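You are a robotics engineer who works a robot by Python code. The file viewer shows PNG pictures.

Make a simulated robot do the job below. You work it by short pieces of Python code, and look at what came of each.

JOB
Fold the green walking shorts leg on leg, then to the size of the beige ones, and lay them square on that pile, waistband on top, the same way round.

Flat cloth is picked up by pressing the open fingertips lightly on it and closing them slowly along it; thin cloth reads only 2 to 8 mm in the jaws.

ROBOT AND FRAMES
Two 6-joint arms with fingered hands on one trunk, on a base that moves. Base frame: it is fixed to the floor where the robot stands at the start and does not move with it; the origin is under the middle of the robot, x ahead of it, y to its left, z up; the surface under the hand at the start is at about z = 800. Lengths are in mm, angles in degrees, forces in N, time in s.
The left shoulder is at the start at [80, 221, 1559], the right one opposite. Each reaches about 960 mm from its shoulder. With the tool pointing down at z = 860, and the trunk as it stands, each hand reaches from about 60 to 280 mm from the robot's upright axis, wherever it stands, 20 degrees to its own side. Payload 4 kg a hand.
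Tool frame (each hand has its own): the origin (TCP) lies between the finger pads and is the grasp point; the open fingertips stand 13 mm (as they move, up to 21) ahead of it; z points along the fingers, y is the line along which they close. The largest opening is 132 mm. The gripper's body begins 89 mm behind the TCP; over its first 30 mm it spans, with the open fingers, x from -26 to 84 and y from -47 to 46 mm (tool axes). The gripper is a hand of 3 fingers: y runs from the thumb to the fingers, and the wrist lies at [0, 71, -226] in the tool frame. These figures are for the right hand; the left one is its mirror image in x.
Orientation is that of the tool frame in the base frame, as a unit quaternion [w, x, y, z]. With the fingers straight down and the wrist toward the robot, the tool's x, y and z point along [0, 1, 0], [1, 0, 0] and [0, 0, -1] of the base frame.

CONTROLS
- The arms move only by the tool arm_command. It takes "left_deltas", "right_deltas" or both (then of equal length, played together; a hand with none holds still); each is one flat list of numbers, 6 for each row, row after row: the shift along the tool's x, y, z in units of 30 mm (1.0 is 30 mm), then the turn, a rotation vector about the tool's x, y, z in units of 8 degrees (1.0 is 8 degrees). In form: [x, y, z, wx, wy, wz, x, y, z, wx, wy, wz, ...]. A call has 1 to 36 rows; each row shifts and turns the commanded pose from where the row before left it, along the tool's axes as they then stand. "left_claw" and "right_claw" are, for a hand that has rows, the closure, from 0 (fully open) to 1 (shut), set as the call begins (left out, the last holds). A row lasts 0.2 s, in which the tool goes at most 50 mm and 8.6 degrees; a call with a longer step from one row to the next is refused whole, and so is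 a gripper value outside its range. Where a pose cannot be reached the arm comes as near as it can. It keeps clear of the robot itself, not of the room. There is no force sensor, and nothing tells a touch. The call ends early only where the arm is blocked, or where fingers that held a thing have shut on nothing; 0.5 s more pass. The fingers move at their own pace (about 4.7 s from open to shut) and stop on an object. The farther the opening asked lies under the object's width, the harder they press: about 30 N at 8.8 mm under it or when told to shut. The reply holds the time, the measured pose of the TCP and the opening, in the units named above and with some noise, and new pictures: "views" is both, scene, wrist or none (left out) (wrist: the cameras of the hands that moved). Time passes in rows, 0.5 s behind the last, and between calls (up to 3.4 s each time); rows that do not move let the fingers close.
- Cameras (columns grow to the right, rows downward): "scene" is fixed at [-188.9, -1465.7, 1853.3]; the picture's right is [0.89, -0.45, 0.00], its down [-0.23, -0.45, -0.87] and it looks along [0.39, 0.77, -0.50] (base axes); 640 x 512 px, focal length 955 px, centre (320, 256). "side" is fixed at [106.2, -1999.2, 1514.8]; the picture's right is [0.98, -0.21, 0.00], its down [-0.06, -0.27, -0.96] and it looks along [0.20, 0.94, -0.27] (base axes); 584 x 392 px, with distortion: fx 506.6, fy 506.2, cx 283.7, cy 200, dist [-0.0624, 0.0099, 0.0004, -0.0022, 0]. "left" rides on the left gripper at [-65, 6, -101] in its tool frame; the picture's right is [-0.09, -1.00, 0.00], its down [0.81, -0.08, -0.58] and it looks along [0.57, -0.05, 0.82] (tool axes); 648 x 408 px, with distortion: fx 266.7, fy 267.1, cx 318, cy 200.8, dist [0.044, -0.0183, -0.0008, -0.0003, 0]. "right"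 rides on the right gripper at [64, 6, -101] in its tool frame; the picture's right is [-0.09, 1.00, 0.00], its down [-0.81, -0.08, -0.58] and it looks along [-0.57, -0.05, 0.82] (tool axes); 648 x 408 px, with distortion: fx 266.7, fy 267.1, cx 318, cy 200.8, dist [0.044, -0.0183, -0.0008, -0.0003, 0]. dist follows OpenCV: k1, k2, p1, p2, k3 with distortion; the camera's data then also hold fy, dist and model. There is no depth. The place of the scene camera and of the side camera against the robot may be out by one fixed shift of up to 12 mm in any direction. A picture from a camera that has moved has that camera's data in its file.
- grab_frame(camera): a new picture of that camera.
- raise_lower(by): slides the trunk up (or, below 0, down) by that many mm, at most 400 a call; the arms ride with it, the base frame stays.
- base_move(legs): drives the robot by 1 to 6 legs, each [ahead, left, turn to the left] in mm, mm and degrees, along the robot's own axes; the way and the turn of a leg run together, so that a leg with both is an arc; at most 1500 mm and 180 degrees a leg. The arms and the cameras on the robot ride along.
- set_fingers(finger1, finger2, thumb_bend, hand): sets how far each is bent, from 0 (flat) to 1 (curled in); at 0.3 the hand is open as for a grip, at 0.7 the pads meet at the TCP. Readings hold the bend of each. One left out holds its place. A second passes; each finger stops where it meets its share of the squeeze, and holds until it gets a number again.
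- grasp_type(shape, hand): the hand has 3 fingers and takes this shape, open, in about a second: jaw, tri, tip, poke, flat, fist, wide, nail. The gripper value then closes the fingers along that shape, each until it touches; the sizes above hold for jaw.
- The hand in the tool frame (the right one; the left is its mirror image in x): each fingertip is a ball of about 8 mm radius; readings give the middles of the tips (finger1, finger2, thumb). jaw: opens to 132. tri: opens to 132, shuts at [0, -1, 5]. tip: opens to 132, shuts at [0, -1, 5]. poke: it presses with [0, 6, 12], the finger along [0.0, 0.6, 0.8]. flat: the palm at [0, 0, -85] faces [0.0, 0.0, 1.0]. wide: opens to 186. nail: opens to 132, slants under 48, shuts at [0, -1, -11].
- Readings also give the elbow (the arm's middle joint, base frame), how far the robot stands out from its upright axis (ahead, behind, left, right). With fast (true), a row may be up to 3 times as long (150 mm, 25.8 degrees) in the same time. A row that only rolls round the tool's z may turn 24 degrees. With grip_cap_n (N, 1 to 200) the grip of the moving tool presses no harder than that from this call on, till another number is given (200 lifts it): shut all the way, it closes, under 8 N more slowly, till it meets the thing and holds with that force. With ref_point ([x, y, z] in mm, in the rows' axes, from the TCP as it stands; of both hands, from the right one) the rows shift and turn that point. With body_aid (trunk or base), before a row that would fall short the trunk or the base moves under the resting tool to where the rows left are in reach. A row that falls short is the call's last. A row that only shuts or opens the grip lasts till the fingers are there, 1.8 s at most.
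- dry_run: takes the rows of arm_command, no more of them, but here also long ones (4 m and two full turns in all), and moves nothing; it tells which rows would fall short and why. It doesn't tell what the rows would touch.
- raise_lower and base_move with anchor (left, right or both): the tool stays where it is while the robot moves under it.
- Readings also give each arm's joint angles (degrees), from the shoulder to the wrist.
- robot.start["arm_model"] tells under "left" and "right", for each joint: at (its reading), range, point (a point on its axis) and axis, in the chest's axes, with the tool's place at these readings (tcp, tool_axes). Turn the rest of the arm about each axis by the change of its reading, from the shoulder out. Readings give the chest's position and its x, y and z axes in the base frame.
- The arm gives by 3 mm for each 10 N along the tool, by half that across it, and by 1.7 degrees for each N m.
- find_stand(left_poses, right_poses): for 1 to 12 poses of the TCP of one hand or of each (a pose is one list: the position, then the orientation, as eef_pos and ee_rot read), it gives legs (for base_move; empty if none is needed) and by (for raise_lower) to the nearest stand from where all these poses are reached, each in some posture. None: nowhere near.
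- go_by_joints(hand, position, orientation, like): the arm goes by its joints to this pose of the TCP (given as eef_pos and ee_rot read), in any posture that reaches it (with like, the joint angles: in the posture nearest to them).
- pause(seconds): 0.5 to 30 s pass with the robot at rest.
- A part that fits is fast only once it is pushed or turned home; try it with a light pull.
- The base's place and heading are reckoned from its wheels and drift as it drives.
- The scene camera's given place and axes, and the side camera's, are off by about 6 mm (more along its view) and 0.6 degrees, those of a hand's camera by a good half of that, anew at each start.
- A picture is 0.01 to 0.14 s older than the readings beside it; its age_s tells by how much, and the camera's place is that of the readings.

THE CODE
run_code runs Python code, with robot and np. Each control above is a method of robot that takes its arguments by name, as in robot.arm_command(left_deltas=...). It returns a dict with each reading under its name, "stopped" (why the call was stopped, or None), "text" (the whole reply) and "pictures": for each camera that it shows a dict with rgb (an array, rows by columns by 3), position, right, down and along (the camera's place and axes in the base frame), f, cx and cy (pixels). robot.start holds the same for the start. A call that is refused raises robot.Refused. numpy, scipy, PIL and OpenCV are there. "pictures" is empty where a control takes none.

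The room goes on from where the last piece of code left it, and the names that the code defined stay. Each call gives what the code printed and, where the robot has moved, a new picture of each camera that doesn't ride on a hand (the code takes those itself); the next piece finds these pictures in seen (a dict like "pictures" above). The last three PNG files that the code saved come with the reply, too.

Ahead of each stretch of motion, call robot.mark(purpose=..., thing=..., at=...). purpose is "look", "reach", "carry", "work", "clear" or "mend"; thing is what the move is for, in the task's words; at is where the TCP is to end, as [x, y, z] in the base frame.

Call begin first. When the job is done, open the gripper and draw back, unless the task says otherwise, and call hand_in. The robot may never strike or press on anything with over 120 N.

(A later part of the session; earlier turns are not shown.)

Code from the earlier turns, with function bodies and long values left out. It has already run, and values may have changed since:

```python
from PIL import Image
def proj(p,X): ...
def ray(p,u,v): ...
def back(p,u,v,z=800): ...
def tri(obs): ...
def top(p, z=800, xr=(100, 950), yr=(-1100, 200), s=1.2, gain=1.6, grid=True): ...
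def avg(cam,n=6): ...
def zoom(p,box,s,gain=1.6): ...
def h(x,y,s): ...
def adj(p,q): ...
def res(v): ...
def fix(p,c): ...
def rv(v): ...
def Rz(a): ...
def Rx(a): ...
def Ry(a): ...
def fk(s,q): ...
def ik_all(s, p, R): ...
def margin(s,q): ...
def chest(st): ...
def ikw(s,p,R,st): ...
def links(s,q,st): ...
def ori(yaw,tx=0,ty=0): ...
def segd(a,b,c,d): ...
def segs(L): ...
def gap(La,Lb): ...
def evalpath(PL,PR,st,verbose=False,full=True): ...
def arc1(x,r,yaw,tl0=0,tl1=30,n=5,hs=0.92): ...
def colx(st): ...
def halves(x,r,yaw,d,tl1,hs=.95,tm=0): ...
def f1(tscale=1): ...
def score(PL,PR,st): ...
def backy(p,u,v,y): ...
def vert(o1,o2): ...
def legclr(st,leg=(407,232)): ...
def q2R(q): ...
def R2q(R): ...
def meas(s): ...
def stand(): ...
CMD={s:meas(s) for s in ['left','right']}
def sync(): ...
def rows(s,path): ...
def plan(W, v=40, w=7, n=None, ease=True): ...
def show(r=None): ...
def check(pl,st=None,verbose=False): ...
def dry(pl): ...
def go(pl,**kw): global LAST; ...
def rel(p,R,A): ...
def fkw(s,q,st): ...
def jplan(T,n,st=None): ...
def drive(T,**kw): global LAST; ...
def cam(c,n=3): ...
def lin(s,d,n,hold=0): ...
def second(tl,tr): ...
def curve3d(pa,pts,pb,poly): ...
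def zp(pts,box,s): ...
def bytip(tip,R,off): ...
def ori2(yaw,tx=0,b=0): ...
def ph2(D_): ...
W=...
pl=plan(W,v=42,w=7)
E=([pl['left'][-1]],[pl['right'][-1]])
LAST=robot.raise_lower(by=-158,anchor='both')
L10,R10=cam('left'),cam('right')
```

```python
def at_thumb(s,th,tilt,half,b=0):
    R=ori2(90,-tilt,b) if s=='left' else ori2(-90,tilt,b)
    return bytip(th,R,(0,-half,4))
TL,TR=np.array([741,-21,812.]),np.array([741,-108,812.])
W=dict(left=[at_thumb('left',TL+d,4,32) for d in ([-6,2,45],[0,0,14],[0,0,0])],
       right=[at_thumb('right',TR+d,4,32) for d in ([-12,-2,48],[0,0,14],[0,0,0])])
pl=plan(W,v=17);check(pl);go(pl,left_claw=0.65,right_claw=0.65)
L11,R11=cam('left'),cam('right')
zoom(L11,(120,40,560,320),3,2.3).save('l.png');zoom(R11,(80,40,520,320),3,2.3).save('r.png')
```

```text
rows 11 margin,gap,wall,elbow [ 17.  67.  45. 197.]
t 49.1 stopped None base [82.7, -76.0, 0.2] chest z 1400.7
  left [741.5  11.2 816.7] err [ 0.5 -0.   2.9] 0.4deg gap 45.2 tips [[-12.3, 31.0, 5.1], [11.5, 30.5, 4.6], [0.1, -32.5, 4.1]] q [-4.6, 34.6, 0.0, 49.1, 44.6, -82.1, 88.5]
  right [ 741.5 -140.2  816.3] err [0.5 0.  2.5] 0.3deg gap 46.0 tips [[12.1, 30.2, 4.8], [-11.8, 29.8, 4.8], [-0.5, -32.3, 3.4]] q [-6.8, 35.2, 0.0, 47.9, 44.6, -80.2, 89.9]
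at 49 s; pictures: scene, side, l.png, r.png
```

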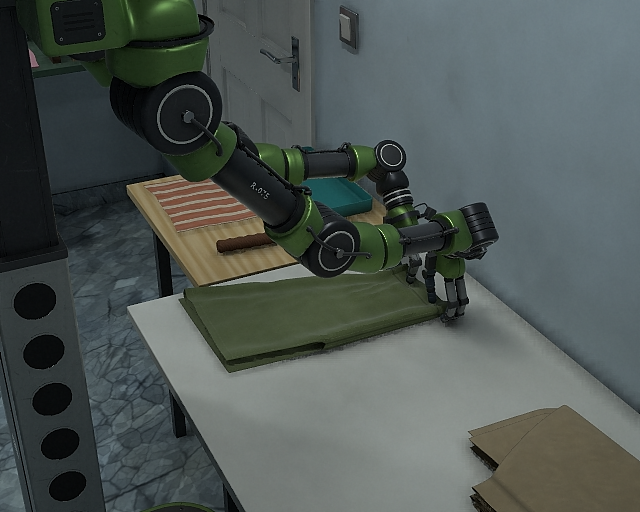

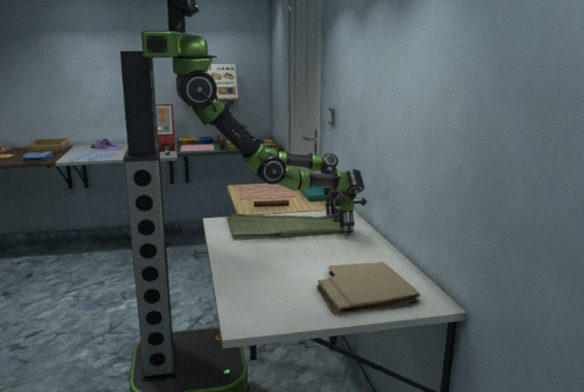

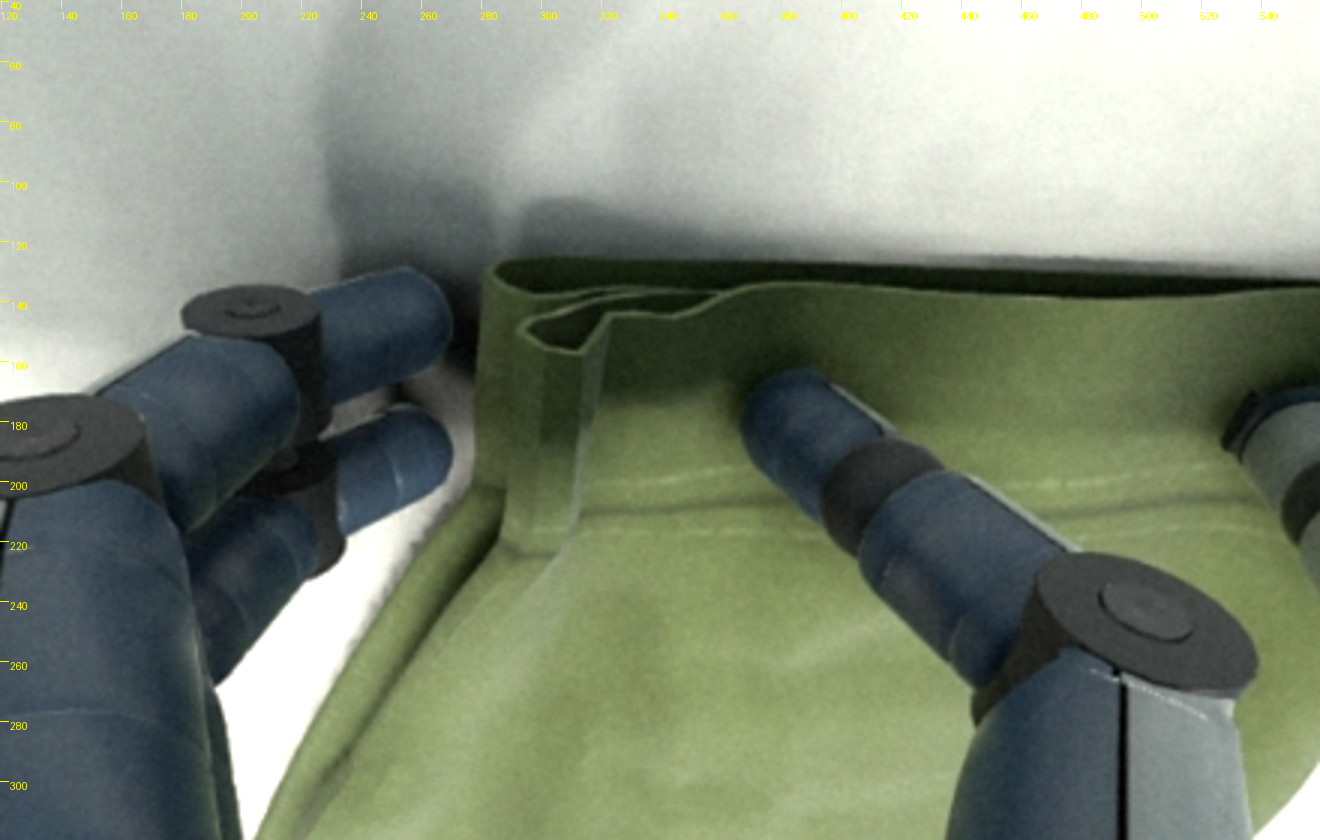

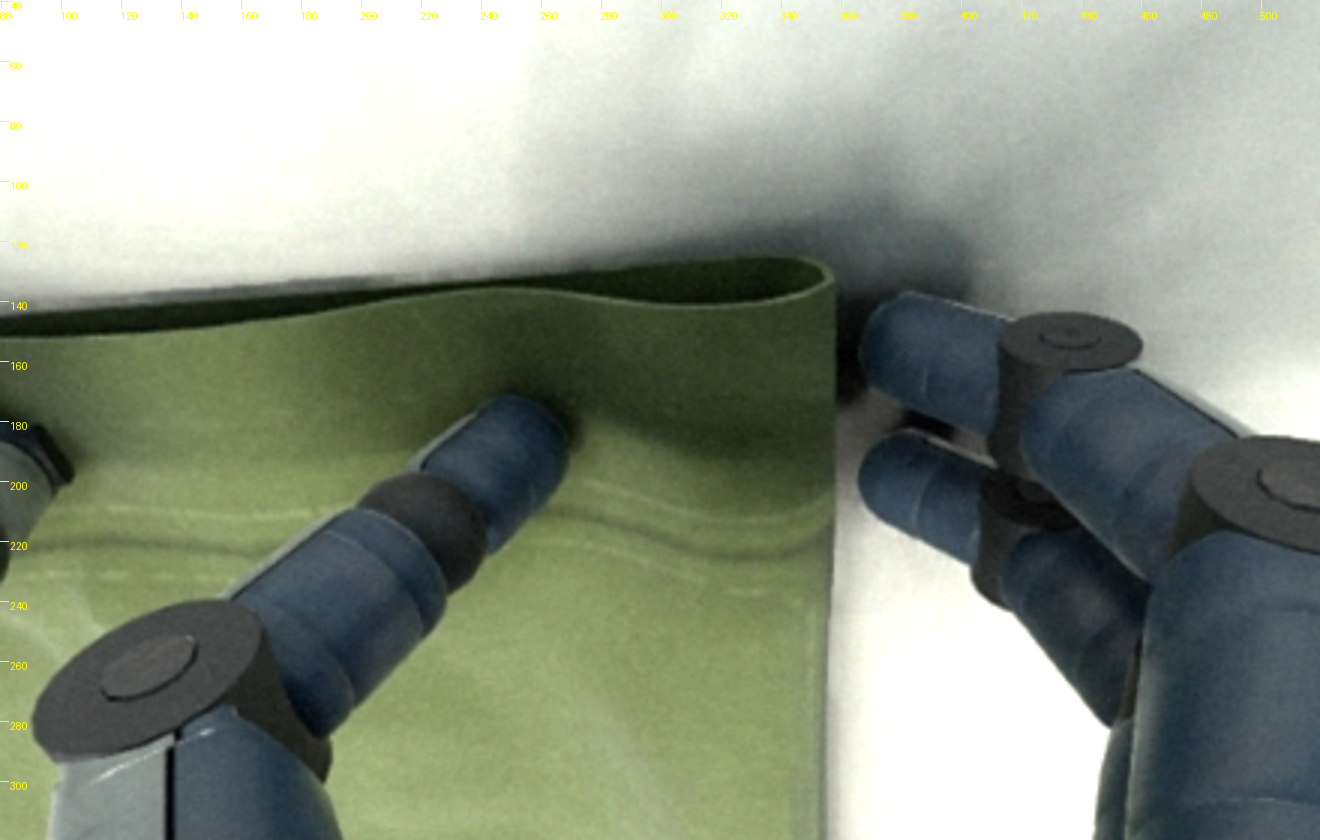

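```python
robot.mark(purpose='reach',thing='pinch the waistband of the green shorts',at=[741,-8,815])
def closing(s,th,h0,h1,t0,dz,drag,tmax,hold=3):
    n=int(np.ceil((h0-h1)/2.8));out=[];sg=1 if s=='left' else -1
    for i in range(1,n+1):
        f=i/n;hh=h0+(h1-h0)*f
        t=min(tmax,max(t0,np.degrees(np.arcsin(min(1,dz/(2*hh))))))
        out.append(at_thumb(s,th+[0,sg*drag*f,0],t,hh))
    return out+[out[-1]]*hold
pl=dict(left=closing('left',TL,32,11,4,5,2,13),right=closing('right',TR,32,11,4,5,2,13))
check(pl);go(pl,left_claw=1,right_claw=1)
L12,R12=cam('left'),cam('right')
zoom(L12,(120,40,560,320),3,2.3).save('l.png');zoom(R12,(80,40,520,320),3,2.3).save('r.png')
```

```text
rows 11 margin,gap,wall,elbow [ 27.  57.  45. 256.]
t 51.9 stopped None base [82.7, -76.0, 0.1] chest z 1400.4
  left [741.   -6.5 815.1] err [0.  0.9 1.7] 0.2deg gap 4.8 tips [[-12.1, 1.9, 4.9], [12.1, 2.6, 4.9], [-0.2, -18.4, 3.8]] q [-3.1, 35.2, 0.0, 44.9, 53.9, -81.4, 83.7]
  right [ 742.3 -122.6  816.7] err [ 1.3 -1.   3.3] 0.4deg gap 1.2 tips [[12.5, 4.2, 6.4], [-11.4, 9.0, 6.1], [-1.0, -16.5, 5.7]] q [-5.4, 35.7, 0.0, 44.4, 53.8, -79.4, 85.0]
at 52 s; pictures: scene, side, l.png, r.png
```

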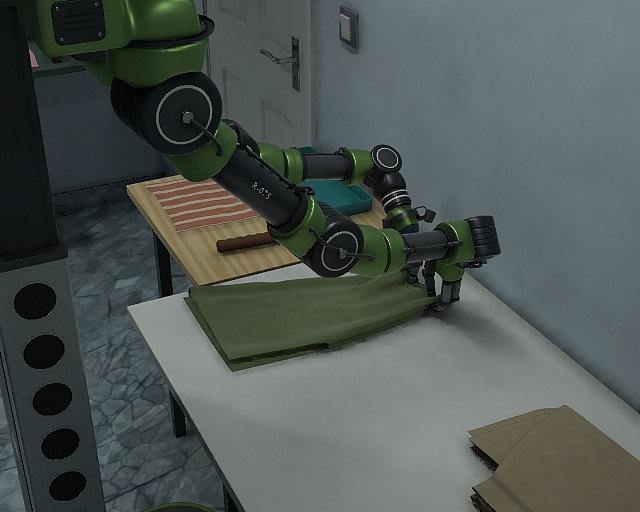

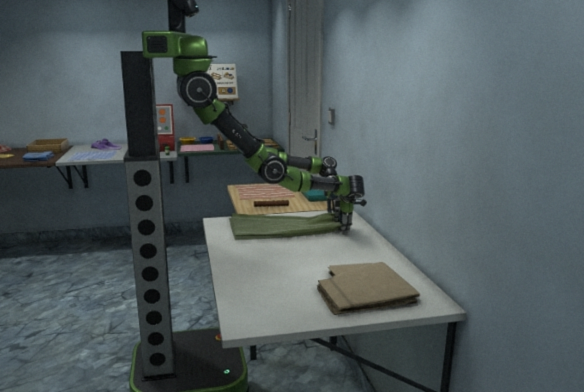

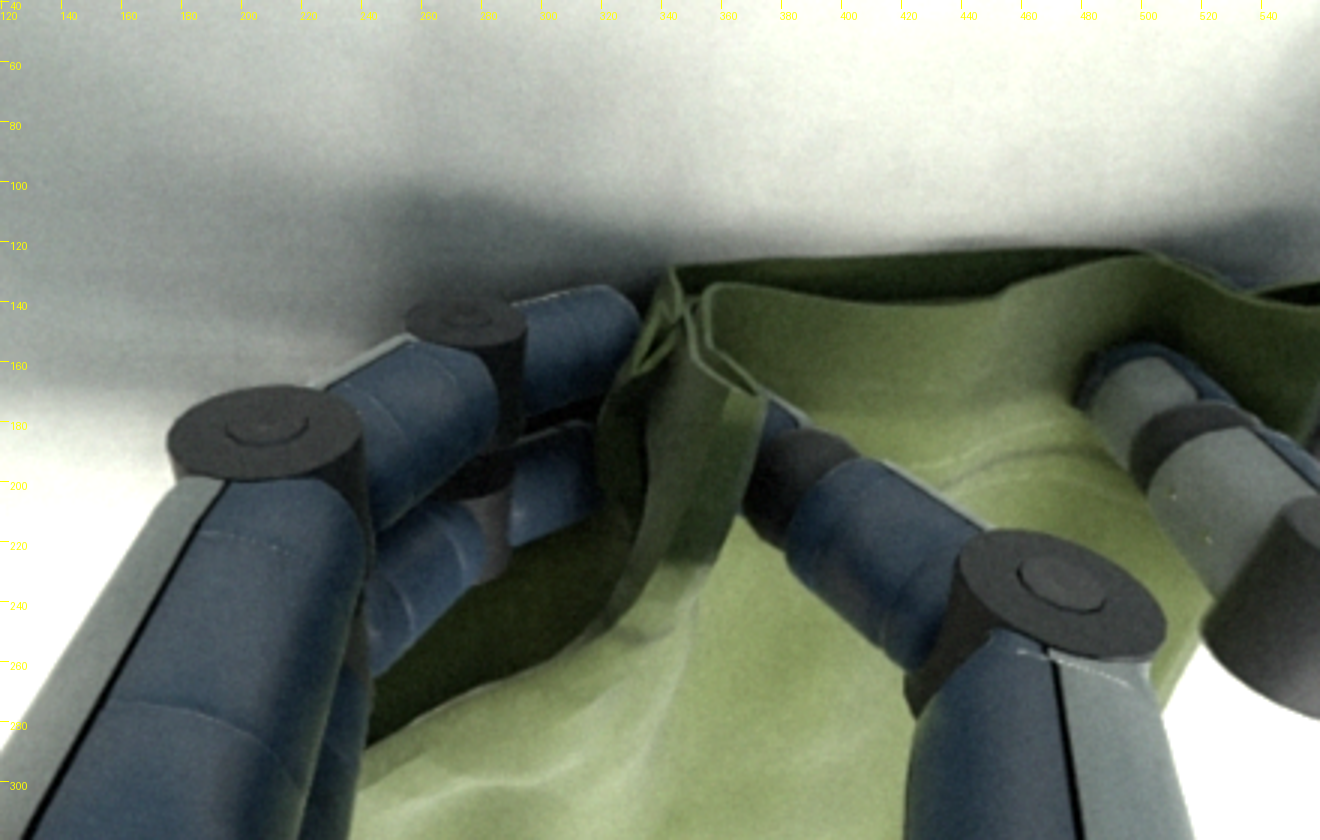

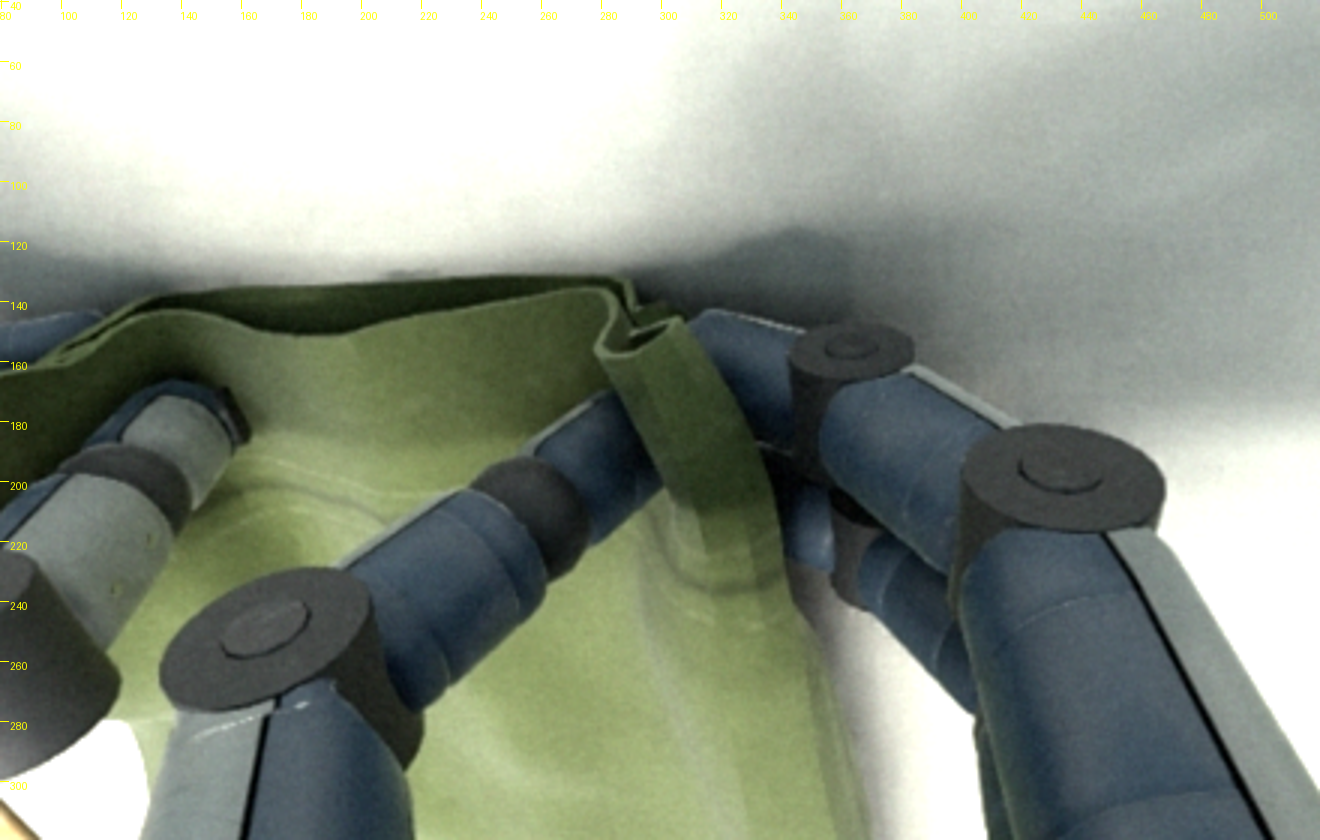

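```python
robot.mark(purpose='work',thing='fold the green shorts across, waistband over the hems',at=[312,-7,850])
yl,yr=CMD['left'][0][1],CMD['right'][0][1]
def both(q,yl,yr,t=13): return dict(left=[([x,yl,z],ori2(90,-t,b)) for x,z,b in q],right=[([x,yr,z],ori2(-90,t,b)) for x,z,b in q])
pl=plan(both([(731,850,5),(695,925,22),(625,992,42)],yl,yr),v=24);check(pl);go(pl)
L13,R13=cam('left'),cam('right')
zoom(L13,(0,0,648,408),2,2).save('l.png');zoom(R13,(0,0,648,408),2,2).save('r.png')
```

```text
rows 12 margin,gap,wall,elbow [ 26.  64.  48. 162.]
t 56.0 stopped None base [82.7, -76.0, 0.1] chest z 1400.4
  left [624.1  -6.7 991.6] err [-0.9  0.7 -0.4] 0.3deg gap 4.8 tips [[-12.1, 1.9, 4.9], [11.6, 2.3, 4.0], [0.5, -18.5, 3.4]] q [-5.8, -5.2, 0.0, 122.0, 50.7, -76.6, 81.3]
  right [ 624.8 -121.7  992.3] err [-0.2 -0.1  0.3] 0.1deg gap 3.2 tips [[11.3, 1.9, 4.7], [-12.3, 7.1, 3.9], [0.2, -13.7, 5.0]] q [-9.5, -4.6, 0.0, 121.4, 48.6, -74.1, 83.2]
at 56 s; pictures: scene, side, l.png, r.png
```

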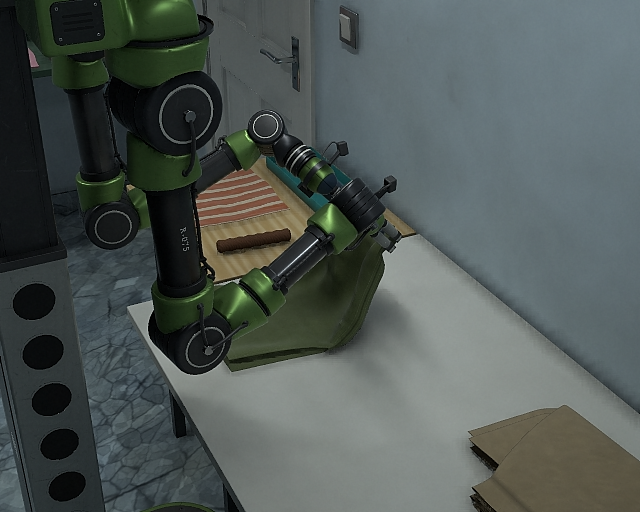

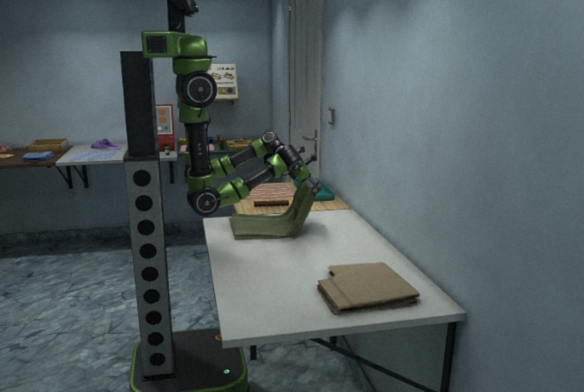

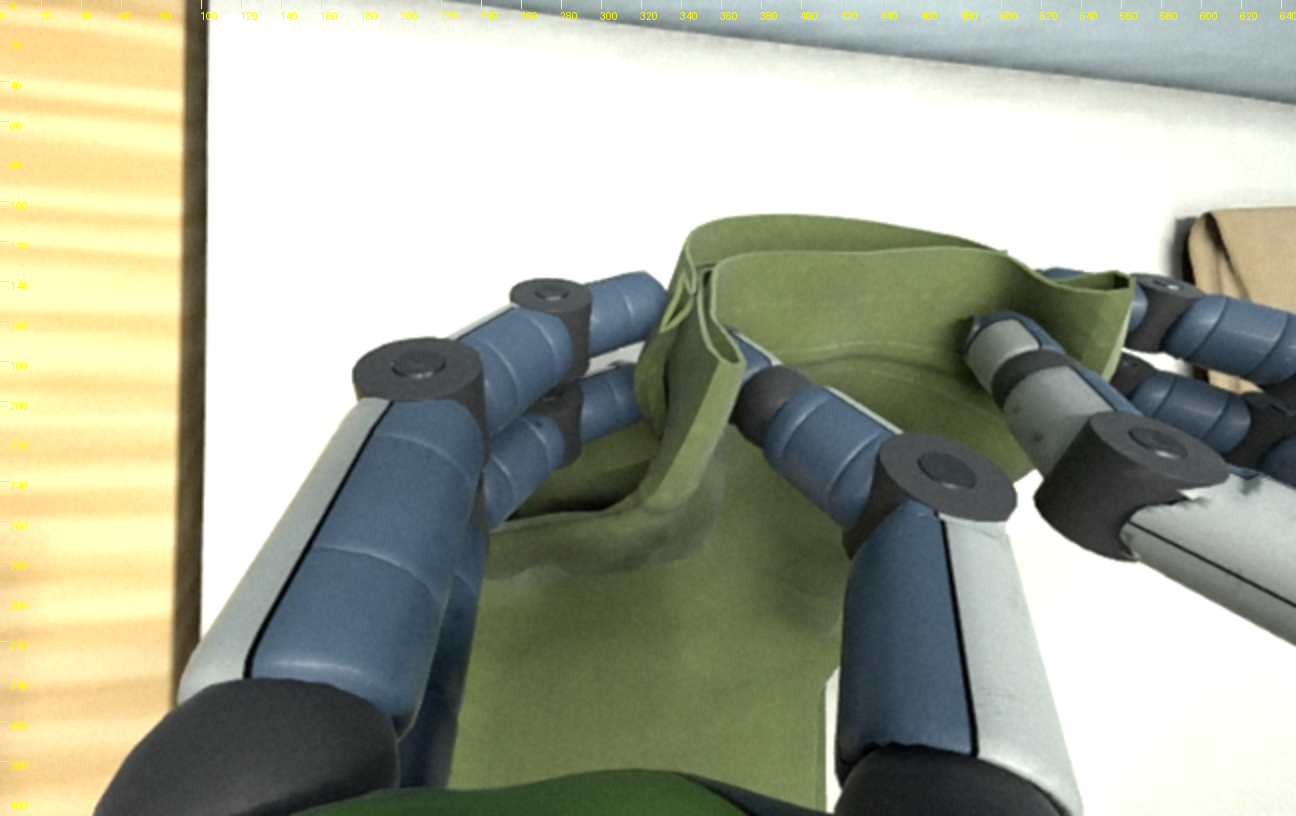

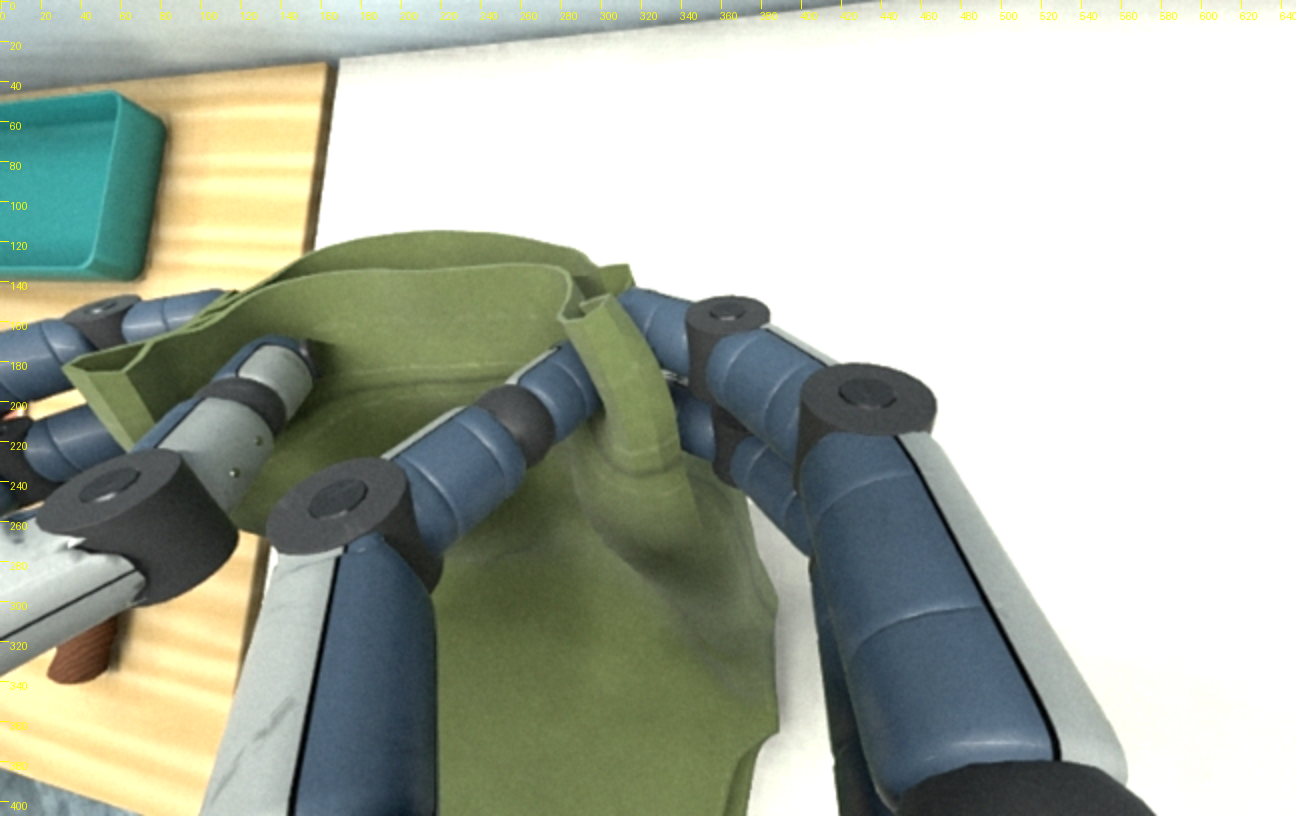

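```python
drive((82.7-185,-76,0.1))
yl,yr=CMD['left'][0][1],CMD['right'][0][1]
pl=plan(both([(385,945,60),(340,895,76),(325,872,82)],yl,yr),v=22);check(pl);go(pl)
L14,R14=cam('left'),cam('right');S14=cam('scene',4);D14=cam('side',6)
zoom(L14,(0,0,648,408),2,2).save('l.png');zoom(R14,(0,0,648,408),2,2).save('r.png')
a=zoom(S14,(140,220,400,400),5);b=zoom(D14,(200,170,330,260),10);im=Image.new('RGB',(1300,1800));im.paste(a,(0,0));im.paste(b,(0,900));im.save('a.png')
```

```text
leg [-185.     0.3    0. ]
t 58.4 stopped None base [-106.9, -74.6, -0.2] chest z 1400.4
  left [436.   -7.2 991. ] err [0. 0. 0.] 0.0deg gap 4.8 tips [[-12.1, 1.9, 4.9], [11.6, 2.3, 4.0], [-0.2, -18.2, 3.8]] q [-5.6, -5.1, 0.0, 121.8, 50.9, -76.9, 80.6]
  right [ 436.7 -122.5  991.9] err [0. 0. 0.] 0.0deg gap 3.2 tips [[11.3, 1.9, 4.7], [-12.3, 7.1, 3.9], [0.2, -13.7, 5.0]] q [-9.5, -4.5, 0.0, 121.4, 48.6, -74.2, 83.2]
rows 10 margin,gap,wall,elbow [ 25.  65. 440. 162.]
t 61.7 stopped None base [-106.9, -74.6, -0.2] chest z 1400.4
  left [324.6  -7.5 873.2] err [-0.4 -0.3  1.2] 0.2deg gap 4.8 tips [[-12.1, 1.9, 4.9], [11.6, 2.3, 4.0], [-0.4, -18.6, 3.0]] q [-12.4, -29.8, 0.0, 99.6, 105.7, -42.5, -18.5]
  right [ 324.2 -123.1  872.7] err [-0.8 -0.6  0.7] 0.2deg gap 3.2 tips [[11.3, 1.9, 4.7], [-12.3, 7.1, 3.9], [0.0, -13.8, 3.1]] q [-19.9, -29.0, 0.0, 98.9, 110.9, -35.9, -22.0]
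at 62 s; pictures: scene, side, l.png, r.png, a.png
```

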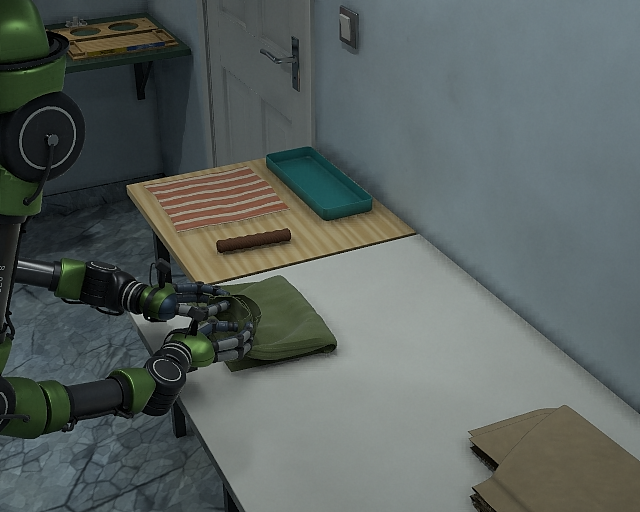

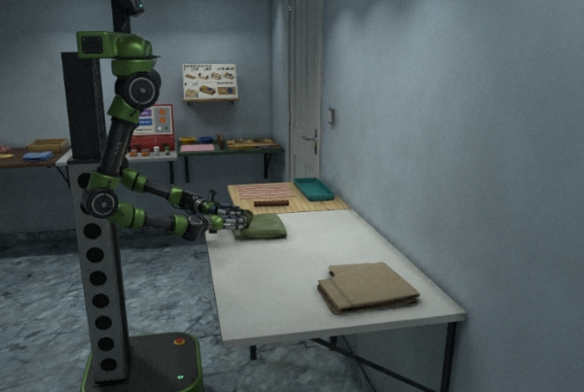

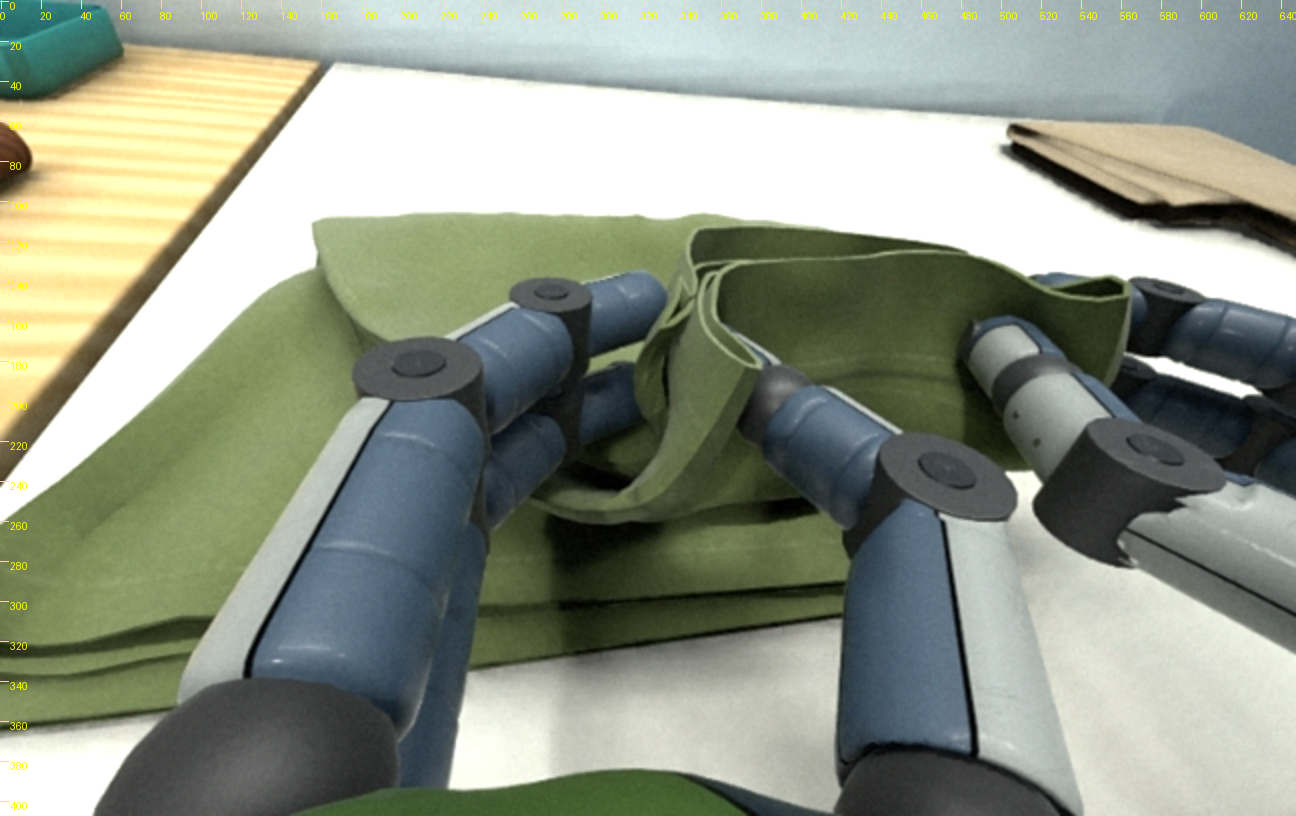

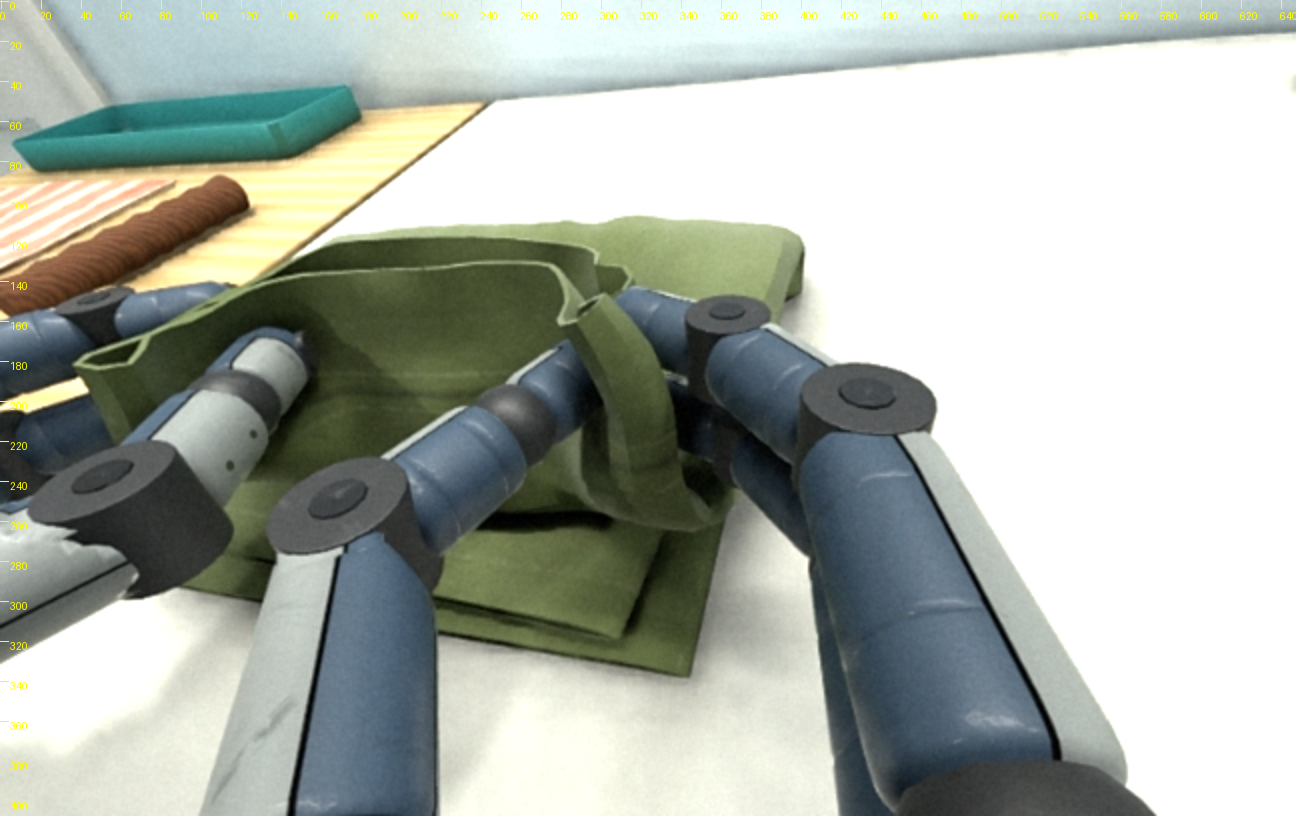

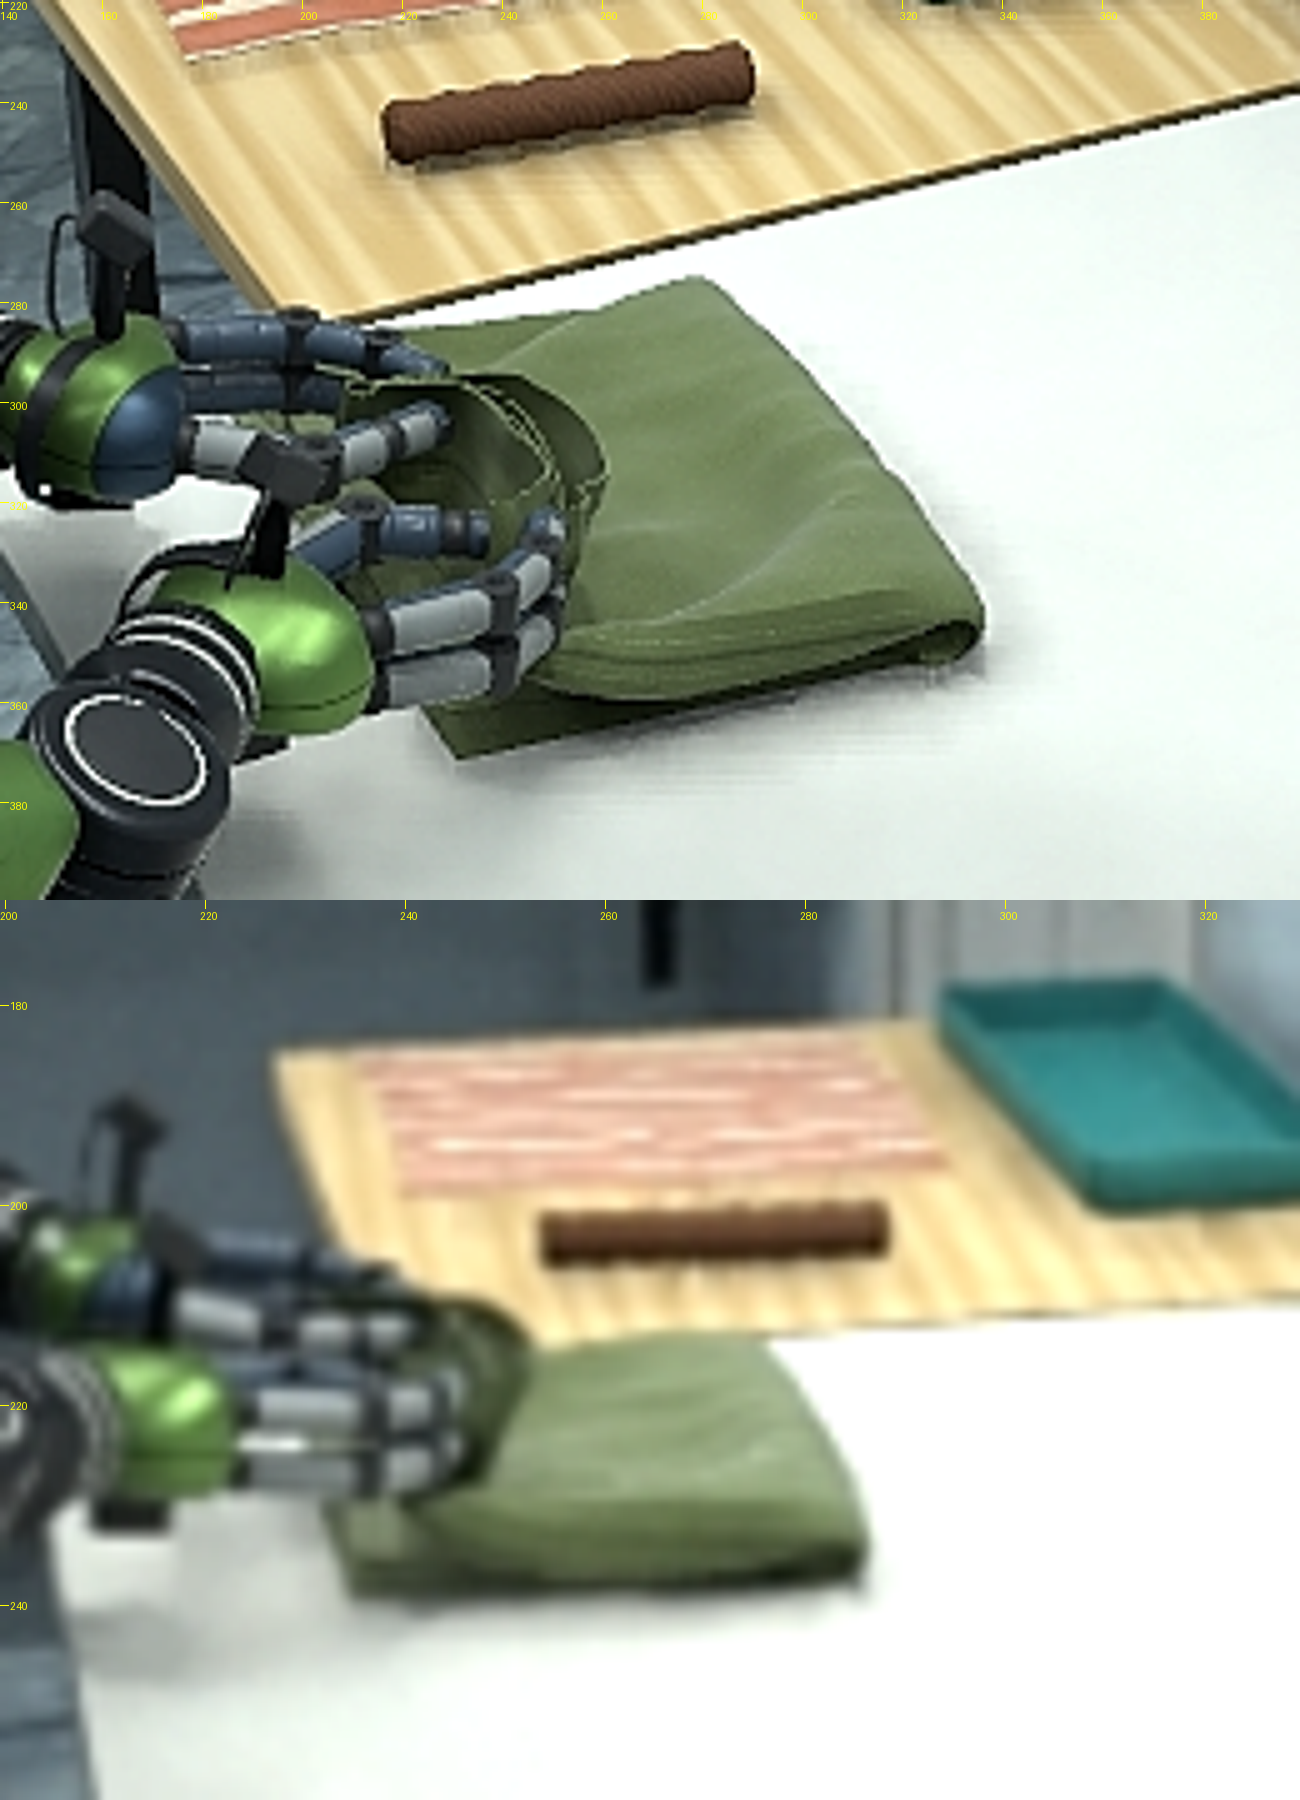

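```python
print(LAST['time_s']); show()
print('hem inner',tri([(R14,345,338),(S14,230.9,371.3)]),back(R14,345,338,803).round(1),back(S14,230.9,371.3,803).round(1))
print('top leg inner',back(R14,311,319,815).round(1))
print('fold right',tri([(R14,401,124),(S14,336.5,343.5),(D14,286.3,233)]))
print('fold left',tri([(L14,156,111),(S14,279,274.7)]))
print('hem left',[back(L14,u,v,803).round(1) for u,v in [(0,363),(88,355),(235,333),(420,308)]])
print('touch of top half',[back(S14,u,v,815).round() for u,v in [(250,356),(268,359)]], back(R14,260,260,812).round())
print('waist edge',tri([(L14,378,184),(R14,38,182)]),tri([(L14,564,142),(R14,300,148)]))
top(S14,z=822,xr=(180,620),yr=(-260,220),s=2.4,gain=1.6).save('a.png')
```

```text
61.7
t 61.7 stopped None base [-106.9, -74.6, -0.2] chest z 1400.4
  left [324.6  -7.5 873.2] err [-0.4 -0.3  1.2] 0.2deg gap 4.8 tips [[-12.1, 1.9, 4.9], [11.6, 2.3, 4.0], [-0.4, -18.6, 3.0]] q [-12.4, -29.8, 0.0, 99.6, 105.7, -42.5, -18.5]
  right [ 324.2 -123.1  872.7] err [-0.8 -0.6  0.7] 0.2deg gap 3.2 tips [[11.3, 1.9, 4.7], [-12.3, 7.1, 3.9], [0.0, -13.8, 3.1]] q [-19.9, -29.0, 0.0, 98.9, 110.9, -35.9, -22.0]
hem inner (array([ 290.88809799, -137.65759086,  805.22420026]), [np.float64(0.5120748411023442), np.float64(0.512074841102297)]) [ 291.1 -137.4  803. ] [ 292.5 -134.7  803. ]
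top leg inner [ 292.9 -120.6  815. ]
fold right (array([ 493.17268217, -165.11295047,  821.0675207 ]), [np.float64(4.182469365303649), np.float64(0.6656773547706433), np.float64(4.515914812237668)])
fold left (array([496.66212665, 101.6410447 , 825.35537235]), [np.float64(0.9458872938537767), np.float64(0.9458872938536539)])
hem left [array([300.5, 131.4, 803. ]), array([298.1,  97.6, 803. ]), array([296.4,  33.8, 803. ]), array([293. , -72.3, 803. ])]
touch of top half [array([ 336., -122.,  815.]), array([ 362., -146.,  815.])] [325. -79. 812.]
waist edge (array([298.1951711 , -19.2388633 , 896.49594567]), [np.float64(1.4548133262726293), np.float64(1.454813326272632)]) (array([ 320.85299497, -121.81350652,  898.29324817]), [np.float64(0.5049329109477446), np.float64(0.5049329109474618)])
at 62 s; pictures: a.png
```

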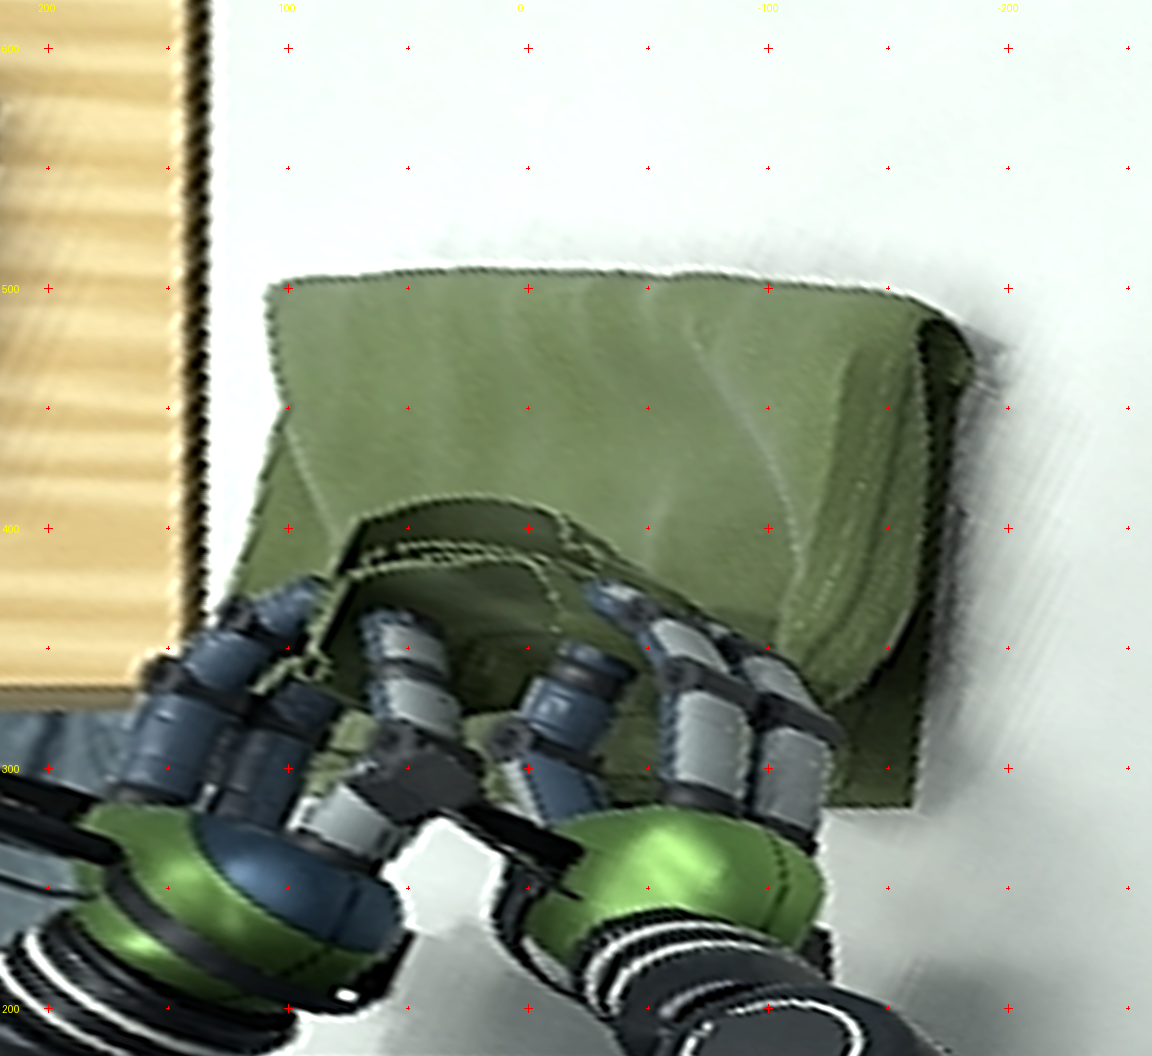

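```python
pl=plan(both([(303,856,85),(289,847,86)],yl,yr),v=12);check(pl);go(pl)
robot.mark(purpose='clear',thing='let go of the waistband of the green shorts',at=[250,60,848])
def sh(s,d): p,R=CMD[s];return (p+np.array(d,float),R)
W=dict(left=[sh('left',d) for d in ([-3,20,0],[-20,45,0],[-38,70,2])],right=[sh('right',d) for d in ([-3,-20,0],[-20,-45,0],[-38,-70,2])])
pl=plan(W,v=7);check(pl);dry(pl)
L15,R15=cam('left'),cam('right');S15=cam('scene',4);D15=cam('side',6)
zoom(L15,(0,0,648,408),2,2).save('l.png')
a=zoom(S15,(140,260,400,400),5);b=zoom(D15,(200,190,330,260),10);im=Image.new('RGB',(1300,1400));im.paste(a,(0,0));im.paste(b,(0,700));im.save('a.png')
```

```text
rows 6 margin,gap,wall,elbow [ 34.  66. 609. 192.]
t 63.4 stopped None base [-106.8, -74.6, -0.2] chest z 1400.4
  left [289.   -7.6 847.6] err [ 0.  -0.4  0.6] 0.3deg gap 4.8 tips [[-12.1, 1.9, 4.9], [11.6, 2.3, 4.0], [-0.4, -18.6, 3.0]] q [-16.4, -31.4, 0.0, 92.6, 120.3, -43.6, -37.4]
  right [ 288.  -123.1  847.8] err [-1.  -0.6  0.8] 0.4deg gap 3.2 tips [[11.3, 1.9, 4.7], [-12.3, 7.1, 3.9], [0.0, -13.8, 3.1]] q [-26.0, -30.5, 0.0, 92.0, 130.7, -36.6, -45.2]
rows 14 margin,gap,wall,elbow [ 30.  71. 643. 196.]
left hand would fall short: row 11, 12, 13 (row 11: the arm would meet the robot's body; short by 7.0 mm and 0.0 degrees; the last pose is in reach with the trunk moved by 150.0 mm; with body_aid the robot looks for a place from which the rows are in reach)
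left fingertips at the last pose, as now bent (base frame): [[257.0, 63.0, 861.0], [254.0, 64.0, 837.0], [250.0, 44.0, 850.0]]
right fingertips at the last pose, as now bent (base frame): [[257.0, -193.0, 861.0], [255.0, -198.0, 837.0], [250.0, -178.0, 850.0]]
at 63 s; pictures: scene, side, l.png, a.png
```

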